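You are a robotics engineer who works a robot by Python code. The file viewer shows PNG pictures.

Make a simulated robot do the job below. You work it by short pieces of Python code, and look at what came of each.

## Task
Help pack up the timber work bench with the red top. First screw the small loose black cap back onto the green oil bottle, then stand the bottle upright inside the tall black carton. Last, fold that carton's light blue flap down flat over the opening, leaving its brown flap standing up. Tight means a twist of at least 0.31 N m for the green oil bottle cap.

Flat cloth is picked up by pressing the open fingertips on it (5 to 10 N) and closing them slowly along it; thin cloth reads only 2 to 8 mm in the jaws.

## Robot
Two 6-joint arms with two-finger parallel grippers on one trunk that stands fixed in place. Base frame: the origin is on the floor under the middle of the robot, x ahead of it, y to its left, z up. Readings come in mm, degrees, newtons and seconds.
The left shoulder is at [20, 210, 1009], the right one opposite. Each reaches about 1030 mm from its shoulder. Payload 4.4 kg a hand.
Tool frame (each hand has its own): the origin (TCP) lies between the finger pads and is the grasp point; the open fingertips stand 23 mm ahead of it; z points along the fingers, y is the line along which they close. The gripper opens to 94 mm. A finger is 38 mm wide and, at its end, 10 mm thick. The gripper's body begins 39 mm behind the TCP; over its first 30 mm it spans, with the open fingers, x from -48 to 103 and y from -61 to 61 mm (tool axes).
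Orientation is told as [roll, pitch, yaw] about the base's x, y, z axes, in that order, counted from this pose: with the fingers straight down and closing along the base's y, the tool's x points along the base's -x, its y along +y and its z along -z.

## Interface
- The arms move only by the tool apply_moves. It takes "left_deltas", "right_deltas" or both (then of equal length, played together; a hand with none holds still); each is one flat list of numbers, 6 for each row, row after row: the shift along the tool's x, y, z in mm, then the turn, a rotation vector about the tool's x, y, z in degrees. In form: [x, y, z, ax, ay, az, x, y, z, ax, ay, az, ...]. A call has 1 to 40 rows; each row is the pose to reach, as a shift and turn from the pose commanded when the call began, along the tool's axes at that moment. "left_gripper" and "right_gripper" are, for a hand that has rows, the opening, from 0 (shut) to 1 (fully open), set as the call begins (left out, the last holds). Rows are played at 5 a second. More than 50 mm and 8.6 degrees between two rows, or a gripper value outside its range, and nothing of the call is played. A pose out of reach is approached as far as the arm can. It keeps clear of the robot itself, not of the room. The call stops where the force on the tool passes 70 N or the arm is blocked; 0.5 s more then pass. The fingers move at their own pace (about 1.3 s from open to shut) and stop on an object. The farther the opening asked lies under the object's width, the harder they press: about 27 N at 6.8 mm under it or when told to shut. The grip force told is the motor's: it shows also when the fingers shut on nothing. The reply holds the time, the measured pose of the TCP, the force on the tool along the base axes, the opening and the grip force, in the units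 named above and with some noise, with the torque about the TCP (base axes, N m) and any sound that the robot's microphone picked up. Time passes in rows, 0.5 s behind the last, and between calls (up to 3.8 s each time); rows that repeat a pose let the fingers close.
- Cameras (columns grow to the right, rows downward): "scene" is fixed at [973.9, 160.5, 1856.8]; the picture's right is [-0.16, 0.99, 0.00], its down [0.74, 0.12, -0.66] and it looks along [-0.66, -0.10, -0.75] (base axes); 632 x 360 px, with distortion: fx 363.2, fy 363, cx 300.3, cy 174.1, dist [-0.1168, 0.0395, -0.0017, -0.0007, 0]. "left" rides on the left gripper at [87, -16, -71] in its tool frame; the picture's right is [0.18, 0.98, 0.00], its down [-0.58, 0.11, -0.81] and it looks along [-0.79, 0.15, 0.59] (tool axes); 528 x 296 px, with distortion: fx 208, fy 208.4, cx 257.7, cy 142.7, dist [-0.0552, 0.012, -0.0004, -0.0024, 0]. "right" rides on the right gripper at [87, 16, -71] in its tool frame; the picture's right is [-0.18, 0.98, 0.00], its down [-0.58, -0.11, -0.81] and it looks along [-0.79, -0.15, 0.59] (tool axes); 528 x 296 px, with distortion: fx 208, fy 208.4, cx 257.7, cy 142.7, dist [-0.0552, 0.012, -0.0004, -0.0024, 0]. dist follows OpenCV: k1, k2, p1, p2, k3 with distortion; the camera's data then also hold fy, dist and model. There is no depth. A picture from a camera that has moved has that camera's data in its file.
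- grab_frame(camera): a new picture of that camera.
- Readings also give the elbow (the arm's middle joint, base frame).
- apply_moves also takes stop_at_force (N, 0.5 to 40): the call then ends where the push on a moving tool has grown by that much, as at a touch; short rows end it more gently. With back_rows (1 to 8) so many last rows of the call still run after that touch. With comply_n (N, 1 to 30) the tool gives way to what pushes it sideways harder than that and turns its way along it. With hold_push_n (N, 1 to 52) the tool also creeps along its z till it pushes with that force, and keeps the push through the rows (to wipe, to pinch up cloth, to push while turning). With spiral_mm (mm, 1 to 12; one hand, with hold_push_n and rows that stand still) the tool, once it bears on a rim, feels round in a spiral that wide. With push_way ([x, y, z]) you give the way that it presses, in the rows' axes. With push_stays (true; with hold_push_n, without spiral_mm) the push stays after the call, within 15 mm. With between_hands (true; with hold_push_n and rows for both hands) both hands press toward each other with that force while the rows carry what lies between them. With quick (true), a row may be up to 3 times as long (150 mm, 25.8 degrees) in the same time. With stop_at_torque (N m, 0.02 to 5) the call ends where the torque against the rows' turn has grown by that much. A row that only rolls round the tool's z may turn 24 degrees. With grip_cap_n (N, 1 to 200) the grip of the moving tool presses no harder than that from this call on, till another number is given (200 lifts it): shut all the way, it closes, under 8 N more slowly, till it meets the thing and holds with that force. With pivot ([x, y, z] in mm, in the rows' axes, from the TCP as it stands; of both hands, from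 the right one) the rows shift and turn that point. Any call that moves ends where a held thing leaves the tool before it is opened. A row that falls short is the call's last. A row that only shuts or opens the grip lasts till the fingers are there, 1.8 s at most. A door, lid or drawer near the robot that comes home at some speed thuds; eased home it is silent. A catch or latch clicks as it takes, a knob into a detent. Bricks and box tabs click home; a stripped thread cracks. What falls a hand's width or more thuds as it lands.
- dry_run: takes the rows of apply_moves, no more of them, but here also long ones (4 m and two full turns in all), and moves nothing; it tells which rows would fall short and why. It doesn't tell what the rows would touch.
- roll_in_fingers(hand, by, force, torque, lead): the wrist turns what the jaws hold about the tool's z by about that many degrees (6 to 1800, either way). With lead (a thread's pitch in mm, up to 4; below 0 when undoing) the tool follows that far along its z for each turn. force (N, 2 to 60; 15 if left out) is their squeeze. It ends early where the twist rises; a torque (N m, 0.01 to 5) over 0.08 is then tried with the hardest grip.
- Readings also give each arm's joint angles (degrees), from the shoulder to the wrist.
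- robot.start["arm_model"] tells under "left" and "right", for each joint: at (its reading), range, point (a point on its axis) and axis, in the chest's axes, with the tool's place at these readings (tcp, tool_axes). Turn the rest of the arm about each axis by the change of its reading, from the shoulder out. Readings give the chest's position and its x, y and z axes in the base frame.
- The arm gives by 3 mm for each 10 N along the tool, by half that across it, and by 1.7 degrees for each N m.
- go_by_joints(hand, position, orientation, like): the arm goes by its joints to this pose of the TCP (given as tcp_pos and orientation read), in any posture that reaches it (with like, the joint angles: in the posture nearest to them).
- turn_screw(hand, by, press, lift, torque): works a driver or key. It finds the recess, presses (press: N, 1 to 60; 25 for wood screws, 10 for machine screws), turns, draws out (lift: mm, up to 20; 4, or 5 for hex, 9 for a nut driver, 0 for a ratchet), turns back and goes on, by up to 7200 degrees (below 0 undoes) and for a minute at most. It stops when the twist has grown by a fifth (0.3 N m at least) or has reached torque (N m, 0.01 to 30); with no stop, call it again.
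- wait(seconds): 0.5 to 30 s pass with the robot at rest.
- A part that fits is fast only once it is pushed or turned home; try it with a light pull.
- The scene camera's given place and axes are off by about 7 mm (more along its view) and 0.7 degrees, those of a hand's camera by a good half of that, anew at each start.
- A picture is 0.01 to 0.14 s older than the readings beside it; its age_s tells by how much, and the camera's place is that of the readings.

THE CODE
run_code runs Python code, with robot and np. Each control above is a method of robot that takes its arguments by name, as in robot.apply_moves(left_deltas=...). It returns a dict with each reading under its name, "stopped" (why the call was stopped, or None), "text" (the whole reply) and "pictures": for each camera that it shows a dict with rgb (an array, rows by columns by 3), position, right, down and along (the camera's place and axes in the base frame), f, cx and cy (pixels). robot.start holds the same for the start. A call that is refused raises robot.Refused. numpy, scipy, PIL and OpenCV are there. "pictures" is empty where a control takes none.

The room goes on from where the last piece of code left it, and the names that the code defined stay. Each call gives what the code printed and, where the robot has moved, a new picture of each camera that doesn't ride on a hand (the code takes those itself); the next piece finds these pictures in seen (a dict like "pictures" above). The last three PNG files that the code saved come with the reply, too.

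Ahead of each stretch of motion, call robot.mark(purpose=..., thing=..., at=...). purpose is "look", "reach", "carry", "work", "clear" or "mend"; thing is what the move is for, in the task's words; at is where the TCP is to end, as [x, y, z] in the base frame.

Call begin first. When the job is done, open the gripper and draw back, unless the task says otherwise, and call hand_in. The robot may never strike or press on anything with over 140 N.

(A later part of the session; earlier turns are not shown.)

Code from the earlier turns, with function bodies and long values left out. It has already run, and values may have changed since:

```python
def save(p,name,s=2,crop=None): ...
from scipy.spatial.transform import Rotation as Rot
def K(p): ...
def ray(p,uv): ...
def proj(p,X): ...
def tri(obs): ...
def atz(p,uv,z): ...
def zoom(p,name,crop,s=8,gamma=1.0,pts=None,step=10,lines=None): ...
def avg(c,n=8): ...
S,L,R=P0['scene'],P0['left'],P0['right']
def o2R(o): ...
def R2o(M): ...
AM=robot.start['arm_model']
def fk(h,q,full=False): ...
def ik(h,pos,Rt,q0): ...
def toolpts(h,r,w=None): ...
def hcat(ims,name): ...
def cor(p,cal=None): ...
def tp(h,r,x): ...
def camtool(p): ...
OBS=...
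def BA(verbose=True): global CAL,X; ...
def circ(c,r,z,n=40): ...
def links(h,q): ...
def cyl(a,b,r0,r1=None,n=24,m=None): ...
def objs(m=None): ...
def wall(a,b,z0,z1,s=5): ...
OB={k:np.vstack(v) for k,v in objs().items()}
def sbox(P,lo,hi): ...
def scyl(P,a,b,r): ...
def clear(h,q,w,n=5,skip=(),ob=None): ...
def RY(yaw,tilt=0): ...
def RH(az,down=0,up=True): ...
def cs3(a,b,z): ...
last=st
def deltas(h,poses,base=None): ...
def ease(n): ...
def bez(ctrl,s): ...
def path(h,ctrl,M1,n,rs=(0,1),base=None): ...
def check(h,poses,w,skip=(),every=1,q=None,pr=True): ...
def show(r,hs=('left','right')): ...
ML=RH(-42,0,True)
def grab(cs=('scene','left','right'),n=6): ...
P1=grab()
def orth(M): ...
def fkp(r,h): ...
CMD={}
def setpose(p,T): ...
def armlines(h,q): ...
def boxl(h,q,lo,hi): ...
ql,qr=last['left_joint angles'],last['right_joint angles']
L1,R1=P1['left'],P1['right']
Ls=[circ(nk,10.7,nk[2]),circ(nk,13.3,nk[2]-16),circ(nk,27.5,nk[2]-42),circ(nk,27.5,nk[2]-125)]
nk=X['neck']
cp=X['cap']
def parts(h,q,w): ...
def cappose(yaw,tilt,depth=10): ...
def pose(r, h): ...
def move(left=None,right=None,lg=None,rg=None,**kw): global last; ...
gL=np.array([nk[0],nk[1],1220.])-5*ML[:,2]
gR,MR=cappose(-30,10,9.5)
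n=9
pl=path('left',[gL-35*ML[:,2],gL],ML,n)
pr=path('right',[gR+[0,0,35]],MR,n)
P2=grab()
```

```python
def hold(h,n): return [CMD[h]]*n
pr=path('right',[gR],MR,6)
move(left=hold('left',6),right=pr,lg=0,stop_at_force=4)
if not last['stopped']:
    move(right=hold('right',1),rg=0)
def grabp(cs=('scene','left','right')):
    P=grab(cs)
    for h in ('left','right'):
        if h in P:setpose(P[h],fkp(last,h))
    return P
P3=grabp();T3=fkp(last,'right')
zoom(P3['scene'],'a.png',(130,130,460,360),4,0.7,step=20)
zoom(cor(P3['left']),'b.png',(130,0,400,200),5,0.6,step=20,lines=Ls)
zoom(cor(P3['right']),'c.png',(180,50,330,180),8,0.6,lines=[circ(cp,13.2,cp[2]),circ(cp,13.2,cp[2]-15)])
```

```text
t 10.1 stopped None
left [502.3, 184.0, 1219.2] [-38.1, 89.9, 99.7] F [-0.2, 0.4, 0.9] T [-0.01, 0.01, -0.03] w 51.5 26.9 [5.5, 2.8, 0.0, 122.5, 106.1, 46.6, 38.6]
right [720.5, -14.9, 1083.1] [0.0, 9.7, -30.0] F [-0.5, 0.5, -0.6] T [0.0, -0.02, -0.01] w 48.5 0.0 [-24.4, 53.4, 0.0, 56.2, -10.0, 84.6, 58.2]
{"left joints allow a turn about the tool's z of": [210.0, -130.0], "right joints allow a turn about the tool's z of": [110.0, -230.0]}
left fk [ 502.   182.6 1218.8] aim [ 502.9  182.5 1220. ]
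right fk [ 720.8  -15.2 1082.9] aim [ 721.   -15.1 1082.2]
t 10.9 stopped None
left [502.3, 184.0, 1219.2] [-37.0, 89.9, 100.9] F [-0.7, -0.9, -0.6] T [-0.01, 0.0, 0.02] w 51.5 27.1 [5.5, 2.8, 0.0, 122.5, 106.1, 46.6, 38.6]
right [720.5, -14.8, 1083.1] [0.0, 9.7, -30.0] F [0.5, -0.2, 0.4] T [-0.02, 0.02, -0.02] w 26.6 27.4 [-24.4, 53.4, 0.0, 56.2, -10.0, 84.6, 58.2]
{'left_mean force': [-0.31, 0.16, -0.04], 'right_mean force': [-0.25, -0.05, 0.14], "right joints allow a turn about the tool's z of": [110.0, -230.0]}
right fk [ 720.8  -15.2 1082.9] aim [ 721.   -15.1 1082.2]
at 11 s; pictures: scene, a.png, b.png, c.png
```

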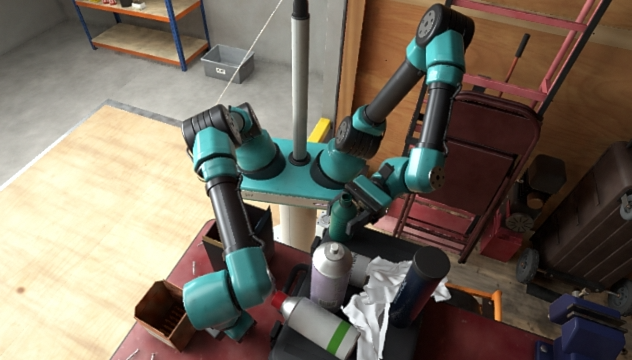

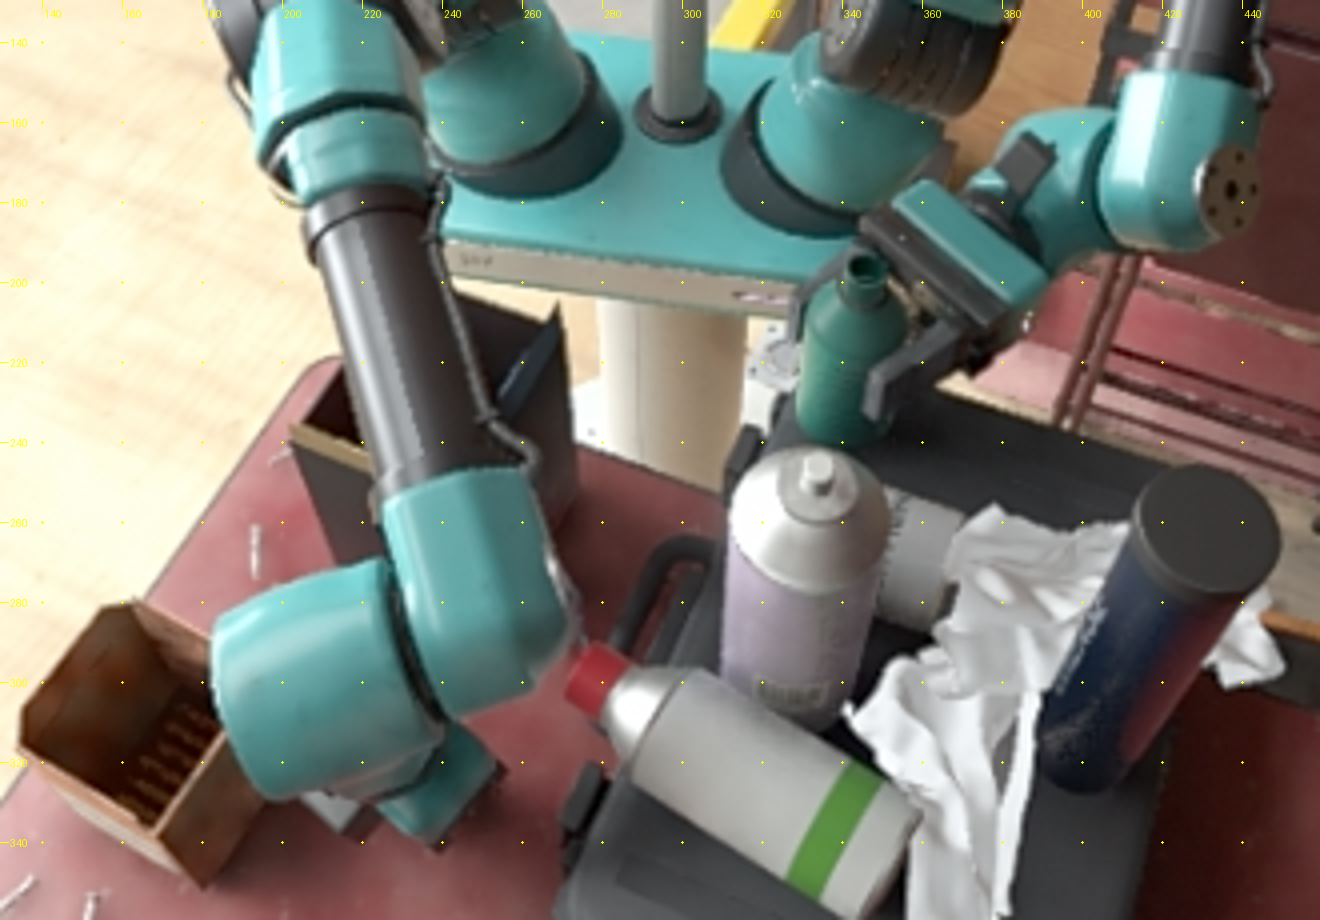

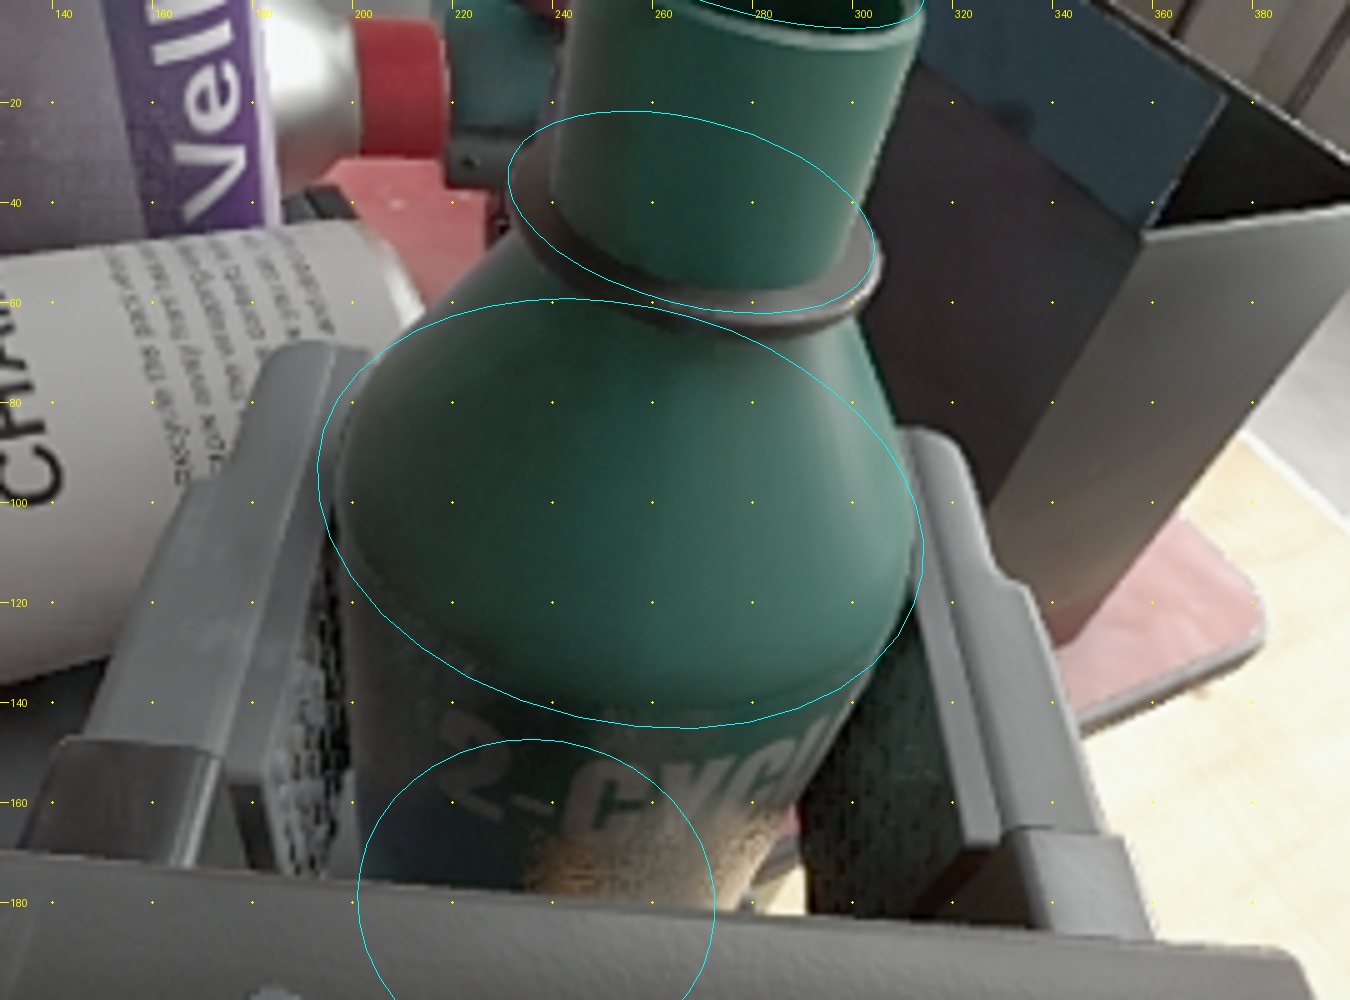

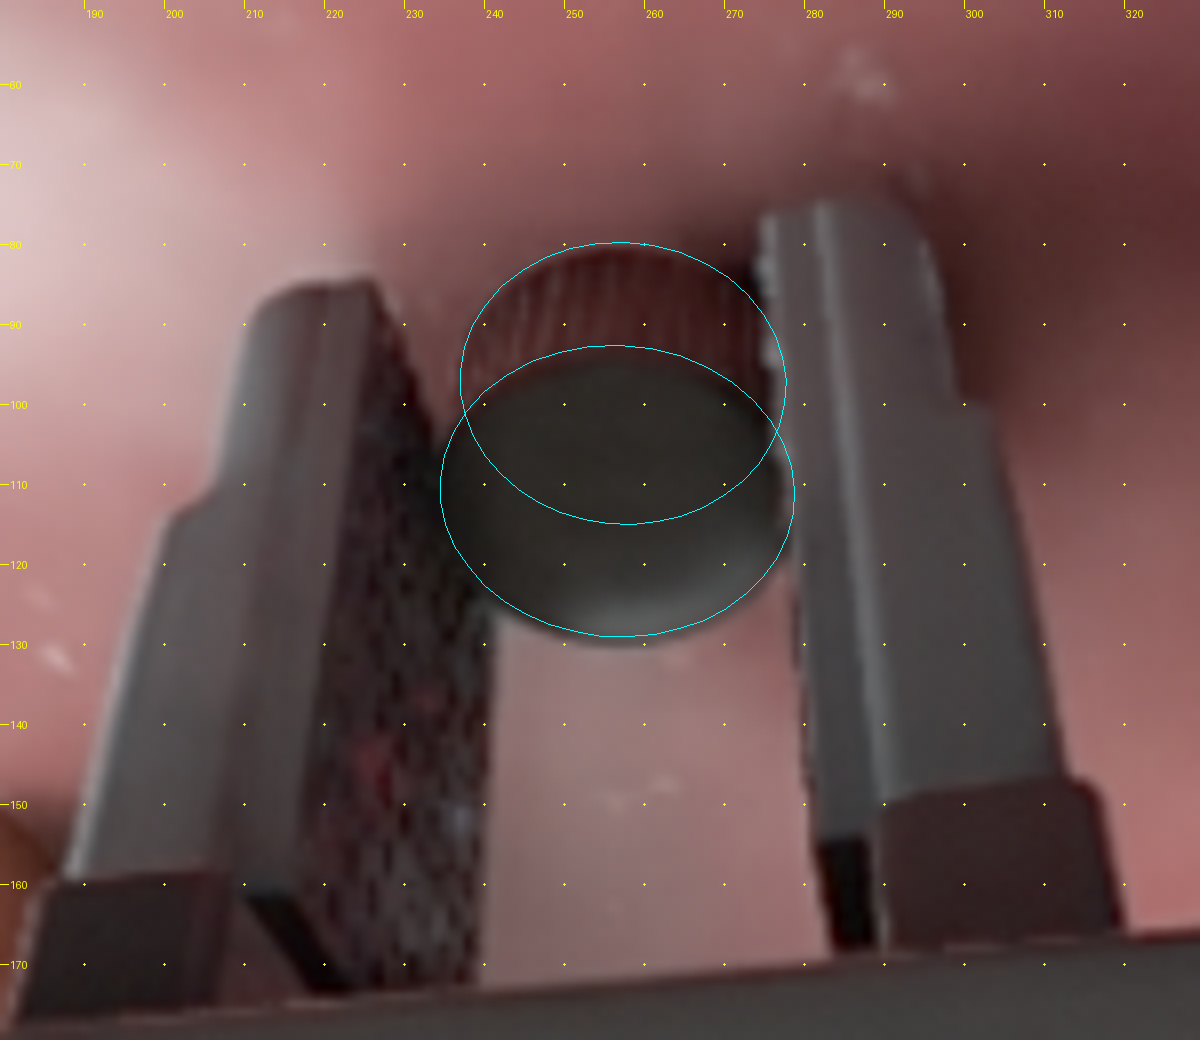

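```python
CT=T3[1].T@(cp+[.5,-.3,.4]-T3[0]);CT[1]=0;CU=T3[1].T@np.array([0,0,1.]);print(CT,CU)
TILT=float(np.degrees(np.arctan2(CU[0],-CU[2])));print(TILT)
def cap_at(top,yaw,tilt=None):
    M=RY(yaw,TILT if tilt is None else tilt);return np.array(top,float)-M@CT,M
def armcloud(h,q,w):
    pos,Rt=fk(h,q);k=links(h,q);s=1 if h=='right' else -1
    def bx(lo,hi): return np.array([[x,y,z] for x in np.linspace(lo[0],hi[0],6) for y in np.linspace(lo[1],hi[1],8) for z in np.linspace(lo[2],hi[2],6)])@Rt.T+pos
    ax=(k['wr']-k['fe']);ax/=np.linalg.norm(ax)
    return np.vstack([bx([-19,w/2,-39],[19,w/2+13,23]),bx([-19,-w/2-13,-39],[19,-w/2,23]),bx([-25,-52,-90],[25,52,-39]),bx([76,16*s-16,-95],[110,16*s+16,-62]),bx([20,8*s-16,-100],[90,8*s+16,-72])]+cyl(pos-Rt[:,2]*90,k['wr'],40)+cyl(k['fe']-33*ax,k['wr']+42*ax,43)+cyl(k['f0'],k['fe'],36))
OB['left']=armcloud('left',last['left_joint angles'],52)
nk2=nk+[-.5,0,-.5]
CAPH=15.2;YAW0=210
top0=CMD['right'][0]+CMD['right'][1]@CT;top1=nk2+[0,0,CAPH+5]
ctrl=[top0,top0+[0,0,110],[712,-12,1275],[630,20,1315],[545,115,1335],top1+[0,0,35],top1]
def carry(n=40):
    u=np.linspace(0,1,600);c=bez(ctrl,u);al=np.r_[0,np.cumsum(np.linalg.norm(np.diff(c,axis=0),axis=1))];Ln=al[-1]
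    i=np.arange(1,n+1);sp=np.interp(i,[1,3,7,12,30,40],[10,26,26,14,11,3]);s=np.cumsum(sp)/sp.sum()*Ln
    yw=np.interp(i,[0,5,9,37,40],[0,0,1,1,.3]);yw=-30+np.cumsum(yw)/yw.sum()*(YAW0+30)
    tl=np.interp(i,[0,2,9,28,38],[10,10,0,0,TILT])
    return [cap_at(p,y,t) for p,y,t in zip(bez(ctrl,np.interp(s,al,u)),yw,tl)]
pr=carry();check('right',pr,27);
print(robot.dry_run(right_deltas=deltas('right',pr))['text'])
sc=[cap_at(nk2+[0,0,2],y) for y in np.arange(YAW0,YAW0-330,-30)]
check('right',sc,27,skip=['bottle'],q=ik('right',*pr[-1],[-52,41,0,61,-12,94,-156])[0]);
```

```text
[ 0.92056352  0.         13.82633254] [ 1.70755990e-01  6.95804242e-04 -9.85313101e-01]
9.831779242165673
0 [ 721.  -15. 1091.] d 9 0.0 [-25.  53.  55. -10.  86.  58.] 0.0 28.9 [(20, 'fore', 'blue'), (21, 'body', 'bbox')]
1 [ 721.  -15. 1108.] d 17 0.0 [-25.  53.  53. -10.  88.  58.] 0.0 26.6 [(22, 'body', 'bbox'), (24, 'cam', 'lying')]
2 [ 720.  -15. 1133.] d 24 1.4 [-26.  53.  50. -11.  90.  58.] 0.0 24.5 [(24, 'body', 'bbox'), (24, 'cam', 'carton')]
3 [ 720.  -15. 1157.] d 24 1.4 [-27.  52.  48. -12.  93.  59.] 0.0 22.3 [(28, 'cam', 'blue'), (29, 'cam', 'brown')]
4 [ 718.  -14. 1181.] d 24 1.4 [-28.  52.  45. -13.  95.  59.] 0.0 19.9 [(31, 'cam', 'blue'), (38, 'cam', 'brown')]
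5 [ 717.  -13. 1205.] d 24 2.4 [-28.  52.  42. -14.  98.  57.] 0.0 17.1 [(40, 'cam', 'blue'), (42, 'f+', 'lying')]
6 [ 713.  -12. 1230.] d 24 4.0 [-30.  53.  38. -15. 101.  53.] 0.0 14.2 [(44, 'f+', 'lying'), (52, 'f-', 'carton')]
7 [ 709.  -10. 1251.] d 22 5.8 [-30.  53.  35. -16. 103.  47.] 0.0 12.1 [(51, 'f-', 'carton'), (52, 'f+', 'lying')]
8 [ 702.   -8. 1270.] d 20 7.6 [-32.  52.  35. -18. 104.  40.] 0.0 11.3 [(49, 'f-', 'brown'), (54, 'f-', 'carton')]
9 [ 693.   -4. 1284.] d 18 7.5 [-32.  52.  33. -18. 106.  33.] 0.0 9.4 [(48, 'f-', 'brown'), (51, 'f+', 'brown')]
10 [ 683.   -0. 1296.] d 15 7.5 [-33.  51.  34. -17. 106.  26.] 0.0 8.7 [(48, 'f+', 'blue'), (49, 'f-', 'brown')]
11 [ 674.    4. 1304.] d 13 7.5 [-34.  49.  35. -17. 106.  20.] 0.0 8.7 [(46, 'f+', 'blue'), (49, 'f-', 'blue')]
12 [ 664.    9. 1310.] d 13 7.5 [-35.  48.  37. -17. 106.  13.] 0.0 9.0 [(47, 'f+', 'blue'), (48, 'f-', 'blue')]
13 [ 654.   15. 1316.] d 13 7.5 [-36.  47.  39. -17. 106.   7.] 0.0 9.4 [(50, 'f-', 'blue'), (51, 'f+', 'blue')]
14 [ 644.   21. 1320.] d 13 7.5 [-37.  46.  41. -16. 105.   1.] 0.0 9.9 [(53, 'f-', 'blue'), (56, 'f+', 'blue')]
15 [ 634.   28. 1324.] d 13 7.5 [-38.  45.  43. -16. 105.  -6.] 0.0 10.4 [(56, 'f-', 'blue'), (60, 'f+', 'blue')]
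16 [ 625.   35. 1327.] d 12 7.5 [-39.  44.  44. -16. 104. -12.] 0.0 10.7 [(59, 'f-', 'blue'), (64, 'f+', 'blue')]
17 [ 616.   43. 1330.] d 12 7.5 [-40.  43.  46. -16. 104. -18.] 0.0 11.0 [(63, 'f-', 'blue'), (67, 'f+', 'blue')]
18 [ 607.   51. 1333.] d 12 7.5 [-41.  43.  46. -16. 104. -25.] 0.0 11.3 [(68, 'f-', 'blue'), (71, 'f+', 'blue')]
19 [ 598.   59. 1335.] d 12 7.5 [-42.  42.  47. -15. 104. -31.] 0.0 11.4 [(70, 'f-', 'spray'), (73, 'box', 'spray')]
20 [ 590.   67. 1337.] d 12 7.5 [-43.  42.  48. -15. 103. -38.] 0.0 11.6 [(62, 'f-', 'spray'), (71, 'box', 'spray')]
21 [ 583.   76. 1339.] d 12 7.5 [-44.  42.  49. -15. 103. -44.] 0.0 11.7 [(57, 'f-', 'spray'), (71, 'body', 'spray')]
22 [ 575.   84. 1341.] d 11 7.5 [-44.  42.  49. -14. 103. -50.] 0.0 11.7 [(56, 'f-', 'spray'), (65, 'body', 'spray')]
23 [ 568.   93. 1343.] d 11 7.5 [-45.  41.  50. -14. 103. -57.] 0.0 11.7 [(57, 'f-', 'spray'), (64, 'body', 'spray')]
24 [ 561.  101. 1344.] d 11 7.5 [-46.  41.  50. -14. 103. -64.] 0.0 11.7 [(61, 'f-', 'spray'), (67, 'body', 'spray')]
25 [ 554.  110. 1345.] d 11 7.5 [-47.  41.  50. -14. 103. -70.] 0.0 11.7 [(66, 'f+', 'bottle'), (67, 'f-', 'spray')]
26 [ 547.  118. 1346.] d 11 7.5 [-48.  42.  50. -14. 103. -77.] 0.0 11.7 [(60, 'f+', 'bottle'), (60, 'f-', 'bottle')]
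27 [ 541.  126. 1347.] d 11 7.5 [-49.  42.  50. -13. 103. -83.] 0.0 11.6 [(52, 'f-', 'bottle'), (55, 'f+', 'bottle')]
28 [ 535.  135. 1348.] d 11 7.5 [-50.  42.  50. -14. 103. -90.] 0.0 11.9 [(46, 'f-', 'bottle'), (51, 'f+', 'bottle')]
29 [ 529.  143. 1348.] d 10 7.5 [-51.  42.  51. -15. 102. -96.] 0.0 12.6 [(42, 'f-', 'bottle'), (48, 'f+', 'bottle')]
30 [ 523.  151. 1347.] d 10 7.5 [ -52.   42.   52.  -15.  101. -103.] 0.0 13.6 [(40, 'f-', 'bottle'), (45, 'f+', 'bottle')]
31 [ 518.  158. 1346.] d 9 7.5 [ -53.   41.   54.  -16.  100. -109.] 0.0 15.1 [(38, 'f-', 'bottle'), (42, 'f+', 'bottle')]
32 [ 514.  165. 1343.] d 8 7.5 [ -53.   41.   55.  -16.   98. -116.] 0.0 16.9 [(35, 'f-', 'bottle'), (39, 'f+', 'bottle')]
33 [ 510.  170. 1340.] d 7 7.5 [ -54.   40.   57.  -17.   96. -123.] 0.0 19.2 [(33, 'f-', 'bottle'), (35, 'f+', 'bottle')]
34 [ 507.  174. 1336.] d 6 7.5 [ -54.   39.   59.  -17.   93. -129.] 0.0 21.7 [(28, 'f-', 'bottle'), (29, 'f+', 'bottle')]
35 [ 505.  176. 1331.] d 6 7.5 [ -54.   38.   62.  -17.   91. -136.] 0.0 24.4 [(24, 'f-', 'bottle'), (25, 'f+', 'bottle')]
36 [ 504.  177. 1326.] d 5 7.5 [ -54.   38.   64.  -17.   88. -143.] 0.0 27.1 [(19, 'f-', 'bottle'), (20, 'f+', 'bottle')]
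37 [ 503.  177. 1322.] d 4 5.8 [ -54.   37.   66.  -17.   86. -148.] 0.0 23.5 [(15, 'f+', 'bottle'), (15, 'f-', 'bottle')]
38 [ 503.  178. 1318.] d 4 4.0 [ -54.   36.   66.  -16.   85. -152.] 0.0 19.5 [(12, 'f+', 'bottle'), (13, 'f-', 'bottle')]
39 [ 503.  178. 1315.] d 3 2.2 [ -54.   36.   67.  -16.   84. -155.] 0.0 17.2 [(9, 'f+', 'bottle'), (9, 'f-', 'bottle')]
right hand would fall short: row 31, 32, 33, 34, 35, 36, 37, 38, 39, 40 (row 31: joint 6 at its end (1 is at the shoulder); short by 5.0 mm and 84.0 degrees; another posture of the arm reaches the last pose)
0 [ 503.  178. 1297.] d 362 120.0 [ -54.   36.   70.  -16.   81. -154.] 0.0 17.8 [(13, 'body', 'left'), (31, 'f-', 'left')]
1 [ 503.  179. 1297.] d 2 30.0 [ -55.   37.   70.  -20.   84. -123.] 0.0 30.7 [(7, 'body', 'left'), (27, 'box', 'left')]
2 [ 503.  181. 1297.] d 2 30.0 [-55.  40.  66. -21.  90. -93.] 0.0 25.0 [(8, 'box', 'left'), (24, 'body', 'left')]
3 [ 504.  182. 1297.] d 2 30.0 [-55.  42.  62. -20.  97. -65.] 0.0 18.2 [(8, 'box', 'left'), (30, 'body', 'left')]
4 [ 506.  182. 1297.] d 2 30.0 [-54.  45.  56. -18. 103. -36.] 0.0 12.0 [(11, 'body', 'left'), (16, 'box', 'left')]
5 [ 508.  182. 1297.] d 2 30.0 [-53.  47.  52. -13. 107.  -7.] 0.0 7.9 [(10, 'body', 'left'), (32, 'f+', 'left')]
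6 [ 509.  181. 1297.] d 2 30.0 [-52.  47.  50.  -9. 108.  22.] 0.0 7.2 [(17, 'body', 'left'), (33, 'f+', 'left')]
7 [ 509.  179. 1297.] d 2 30.0 [-51.  45.  52.  -5. 105.  52.] 0.0 10.3 [(24, 'body', 'left'), (34, 'f+', 'left')]
8 [ 509.  178. 1297.] d 2 30.0 [-50.  43.  56.  -3.  99.  82.] 0.0 16.2 [(34, 'f+', 'left'), (34, 'f-', 'left')]
9 [ 508.  176. 1297.] d 2 30.0 [-50.  40.  60.  -4.  92. 112.] 0.0 23.3 [(34, 'f-', 'left'), (35, 'f+', 'left')]
10 [ 506.  176. 1297.] d 2 30.0 [-51.  37.  65.  -6.  85. 142.] 0.0 29.7 [(32, 'body', 'left'), (33, 'f-', 'left')]
at 11 s; pictures: scene
```

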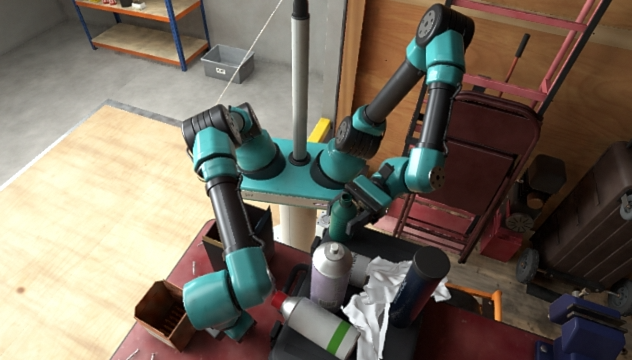

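```python
def deltas(h,poses,base=None):
    p0,M0=base or pose(last,h);out=[];prev=np.zeros(3)
    for p,M in poses:
        r=np.degrees(Rot.from_matrix(M0.T@M).as_rotvec());n=np.linalg.norm(r)
        if n>1e-6: r=min([r*(1+k*360/n) for k in (-1,0,1)],key=lambda v:np.linalg.norm(v-prev))
        prev=r;out+=list(M0.T@(np.array(p)-p0))+list(r)
    return [round(float(v),3) for v in out]
t=robot.dry_run(right_deltas=deltas('right',pr))['text'];print(t)
if 'every row' in t:
    robot.mark(purpose='carry',thing='small loose black cap',at=[float(v) for v in cap_at(nk2+[0,0,4],YAW0)[0]])
    move(right=pr)
    P4=grabp();T4=fkp(last,'right')
    ct=T4[0]+T4[1]@CT;print(ct,T4[1]@CU)
    Ls=[circ(nk2,10.7,nk2[2]),circ(nk2,13.3,nk2[2]-16),circ(nk2,26.5,nk2[2]-42)]
    Lc_=[circ(ct,13.2,ct[2]),circ(ct,13.2,ct[2]-15.2)]
    zoom(P4['scene'],'a.png',(200,60,480,300),4,0.7,step=20)
    zoom(cor(P4['left']),'b.png',(200,0,350,100),8,0.6,lines=Ls+Lc_)
    hcat([zoom(cor(P4['right']),'c.png',(210,20,310,150),7,0.6,lines=Ls+Lc_),zoom(P4['right'],'c.png',(210,20,310,150),7,0.6)],'c.png')
```

```text
every row is in reach
t 19.3 stopped None
left [502.4, 184.0, 1219.2] [-35.9, 89.9, 102.0] F [0.4, 0.0, -1.2] T [-0.01, 0.0, 0.0] w 51.5 27.2 [5.5, 2.8, 0.0, 122.5, 106.0, 46.6, 38.6]
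right [503.9, 177.0, 1315.6] [0.1, 9.9, -150.0] F [-0.7, 0.5, 0.2] T [-0.01, 0.01, 0.01] w 26.6 27.4 [-54.0, 36.5, 0.0, 66.9, -15.9, 84.1, -154.8]
{"right joints allow a turn about the tool's z of": [320.0, -10.0]}
right fk [ 504.1  177.5 1315.7] aim [ 503.3  177.5 1315.4]
[ 506.93835245  179.09481923 1302.25928953] [-7.42869363e-04  4.98736459e-04  9.99999600e-01]
at 19 s; pictures: scene, a.png, b.png, c.png
```

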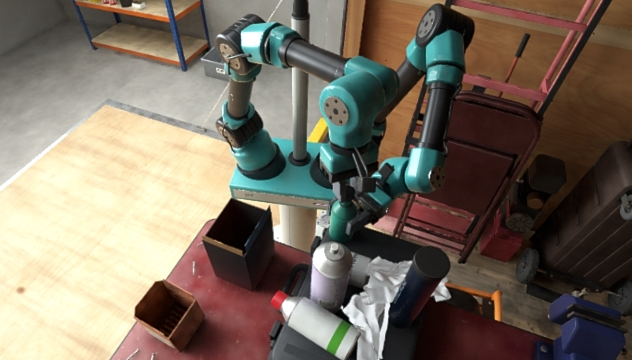

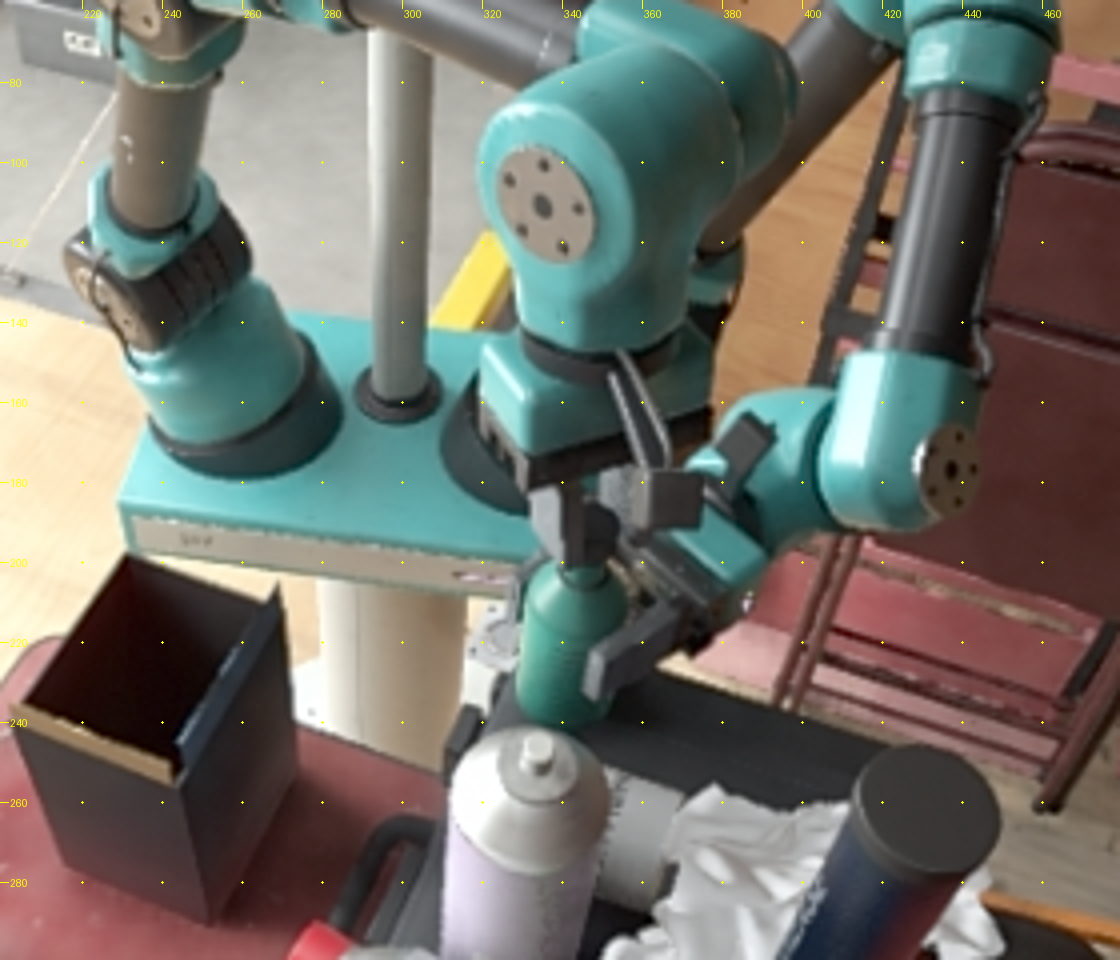

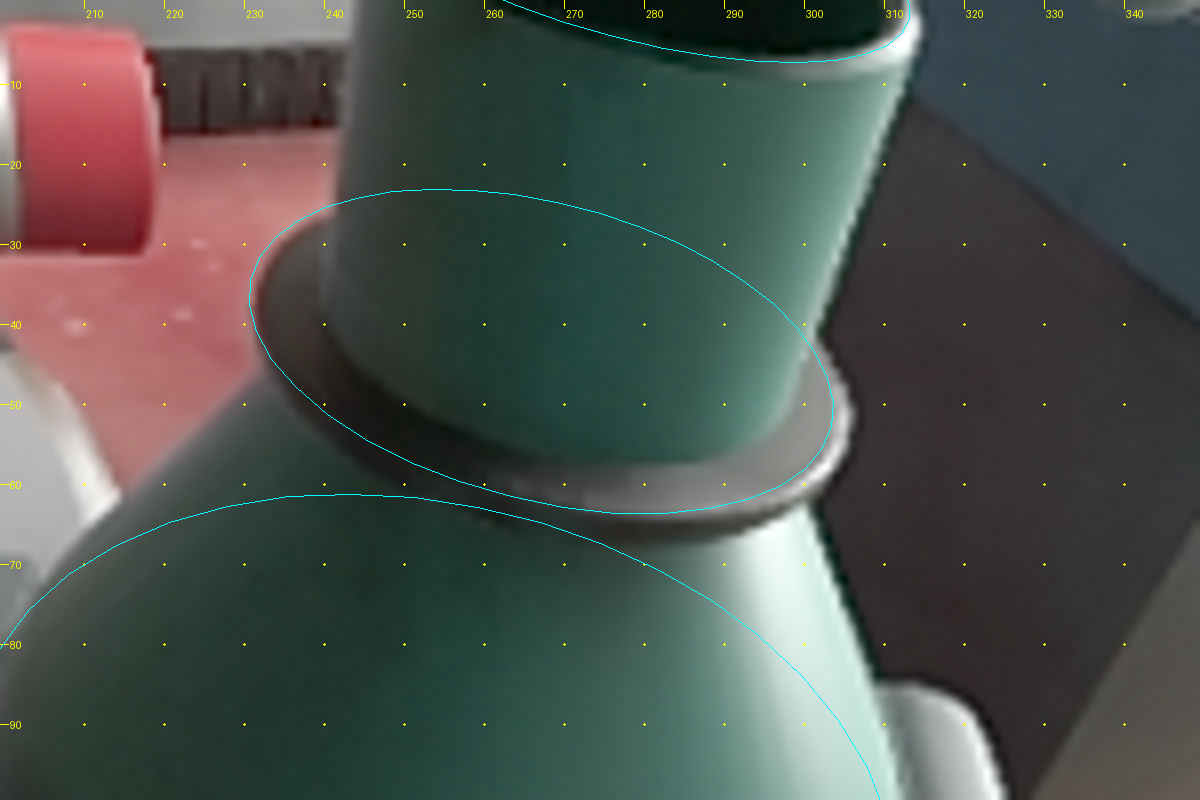

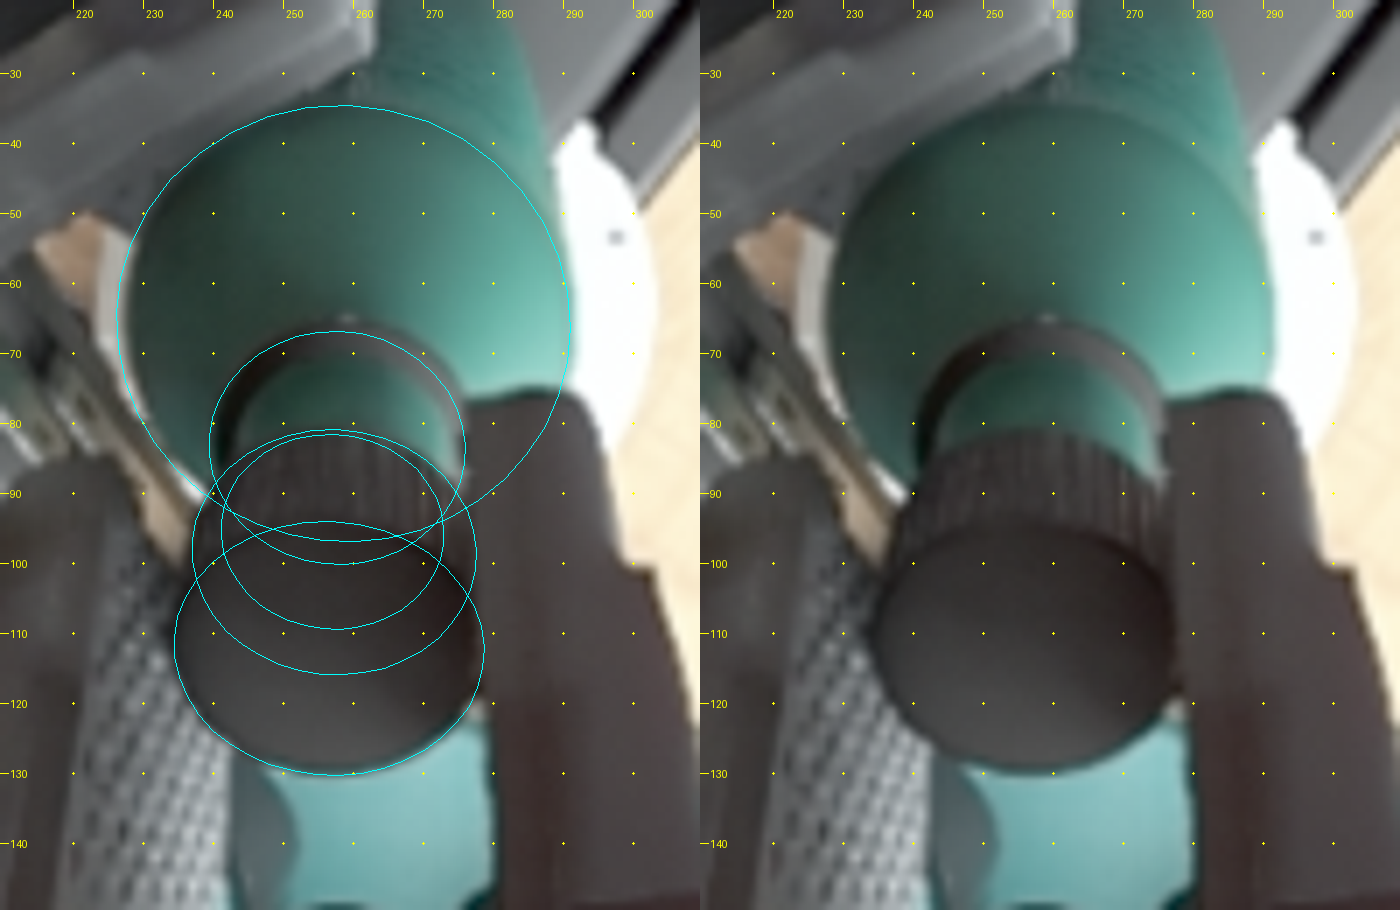

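```python
p0,M0=CMD['right']
pr=[(p0+[-.8,-.6,-d],M0) for d in (2.5,5,7,9,11,12.5,14,15.5,17,18.5,20,21.5)]
move(right=pr,stop_at_force=5)
def capview():
    global Pn,ct
    Pn=grabp();T=fkp(last,'right');ct=T[0]+T[1]@CT;print('cap top',ct.round(1),(T[1]@CU).round(3))
    Lc_=[circ(ct,13.2,ct[2]),circ(ct,13.2,ct[2]-15.2)]
    zoom(cor(Pn['left']),'b.png',(170,0,370,180),6,0.55,lines=Lc_)
    hcat([zoom(cor(Pn['right']),'c.png',(210,20,310,150),7,0.6,lines=Lc_),zoom(Pn['right'],'c.png',(210,20,310,150),7,0.6)],'c.png')
capview()
```

```text
t 21.9 stopped stopped in row 10 (right hand): the force on the tool changed by as much as was asked; the commanded pose now lies on the row's line, as far along as the tool got
left [502.2, 184.1, 1219.3] [-33.1, 89.8, 104.8] F [-0.7, 0.5, 0.8] T [-0.02, 0.02, 0.02] w 51.5 26.8 [5.5, 2.7, 0.0, 122.4, 106.0, 46.5, 38.7]
right [504.3, 177.6, 1300.6] [0.1, 9.9, -150.1] F [-0.3, 0.1, 0.7] T [0.0, -0.03, -0.01] w 26.6 27.0 [-53.8, 36.0, 0.0, 70.0, -16.1, 81.6, -154.2]
{"right joints allow a turn about the tool's z of": [320.0, -10.0], 'stopped in row 10 (right hand)': "the force on the tool changed by as much as was asked; the commanded pose now lies on the row's line, as far along as the tool got"}
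right fk [ 503.2  177.  1300.7] aim [ 502.5  176.9 1293.9]
cap top [ 506.1  178.6 1287.3] [-0.001  0.002  1.   ]
at 22 s; pictures: scene, b.png, c.png
```

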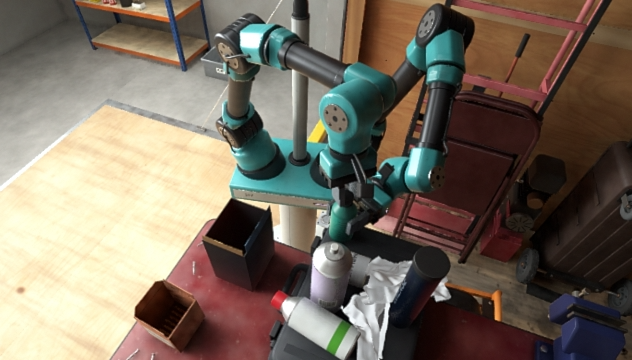

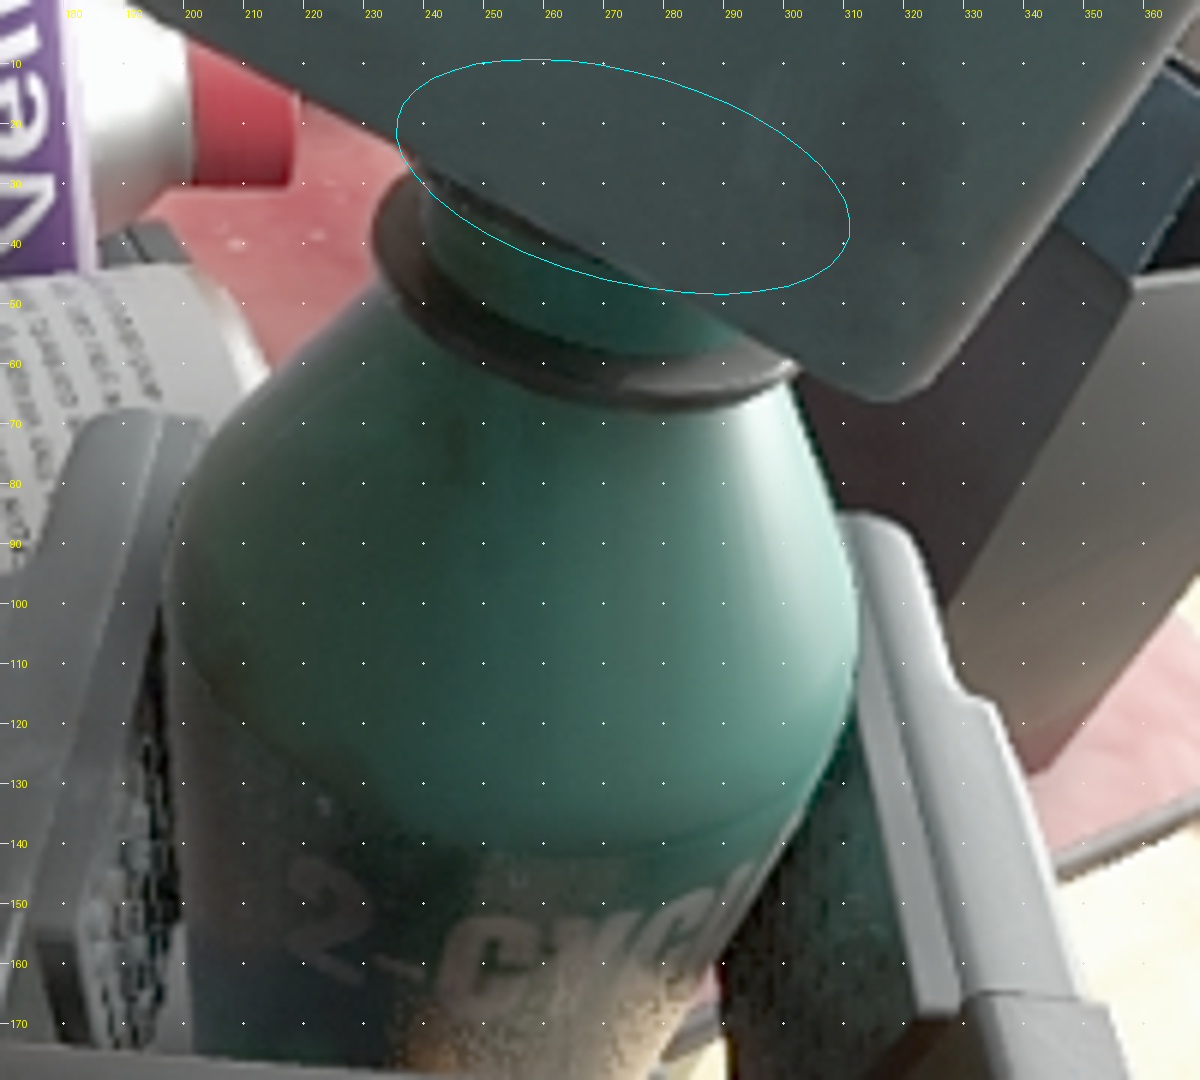

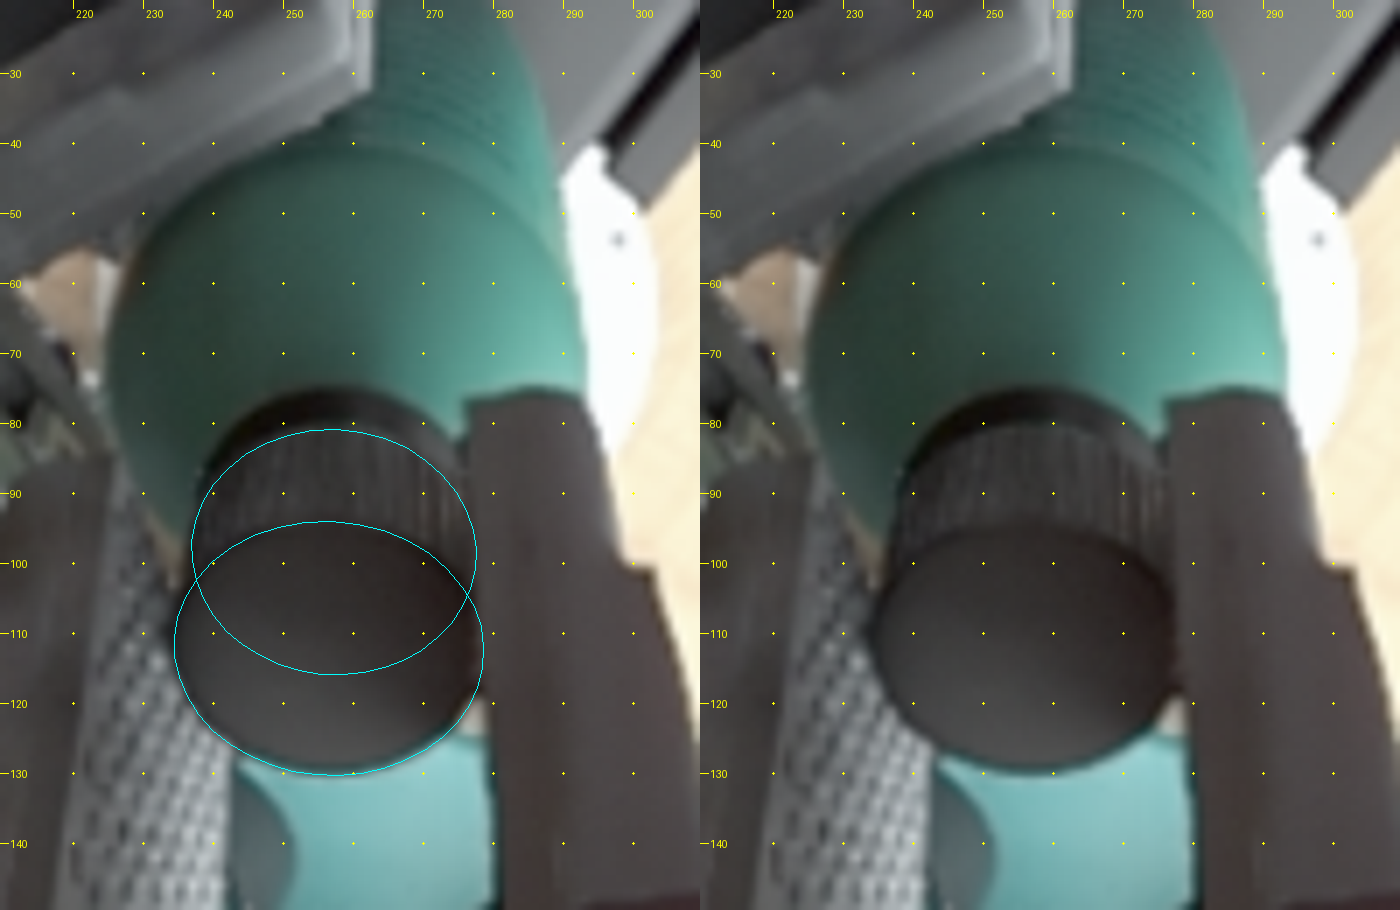

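```python
def turn(angs,dz=0):
    p0,M0=CMD['right'];c=p0+M0@CT;out=[]
    for a in angs:
        Rz=Rot.from_euler('z',-a,degrees=True).as_matrix();out.append((c+Rz@(p0-c)+[0,0,-dz*a/360],Rz@M0))
    return out
pr=turn(np.cumsum([4,7]+[8.1]*38))
print(robot.dry_run(right_deltas=deltas('right',pr))['text'])
robot.mark(purpose='work',thing='small loose black cap',at=[float(v) for v in pr[-1][0]-[0,0,3]])
move(right=pr,hold_push_n=5,push_way=[float(v) for v in CMD['right'][1].T@[0,0,-1.]],stop_at_torque=0.18)
print(last['text'])
capview()
```

```text
every row is in reach
t 29.0 stopped stopped in row 34 (right hand): the torque grew by the amount asked; the commanded pose is now the measured one
left [501.0, 181.9, 1219.1] [-23.2, 89.7, 114.8] F [-0.9, -1.9, 0.7] T [0.02, 0.02, 0.28] w 51.5 26.9 [5.5, 2.6, 0.0, 122.5, 106.0, 46.3, 38.7]
right [507.8, 178.0, 1298.1] [0.2, 9.8, -41.6] F [1.2, 0.0, 1.4] T [-0.08, 0.06, -0.29] w 26.6 26.8 [-50.2, 41.4, 0.0, 57.5, -2.9, 96.0, 93.3]
{"right joints allow a turn about the tool's z of": [80.0, -260.0], 'stopped in row 34 (right hand)': 'the torque grew by the amount asked; the commanded pose is now the measured one'}
right fk [ 508.1  176.4 1298.5] aim [ 505.   175.5 1300.7]
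clock: 29.0
left_tcp_pos: [501.0, 181.9, 1219.1]
left_orientation: [-23.2, 89.7, 114.8]
left_wrist_force: [-0.9, -1.9, 0.7]
left_torque: [0.02, 0.02, 0.28]
left_gripper_width: 51.5
left_gripper_force: 26.9
left_joint angles: [5.5, 2.6, 0.0, 122.5, 106.0, 46.3, 38.7]
left_elbow: [80.3, 376.2, 1442.0]
right_tcp_pos: [507.8, 178.0, 1298.1]
right_orientation: [0.2, 9.8, -41.6]
right_wrist_force: [1.2, 0.0, 1.4]
right_torque: [-0.08, 0.06, -0.29]
right_gripper_width: 26.6
right_gripper_force: 26.8
right_joint angles: [-50.2, 41.4, 0.0, 57.5, -2.9, 96.0, 93.3]
right_elbow: [237.6, -74.8, 1399.0]
right joints allow a turn about the tool's z of: [80.0, -260.0]
chest position: [-0.1, 0.1, 1009.0]
chest axes: [[1.0, -0.0001, 0.0], [0.0001, 1.0, 0.0], [0.0, 0.0, 1.0]]
stopped in row 34 (right hand): the torque grew by the amount asked; the commanded pose is now the measured one
cap top [ 505.7  178.6 1285. ] [-0.001 -0.001  1.   ]
at 29 s; pictures: scene, b.png, c.png
```

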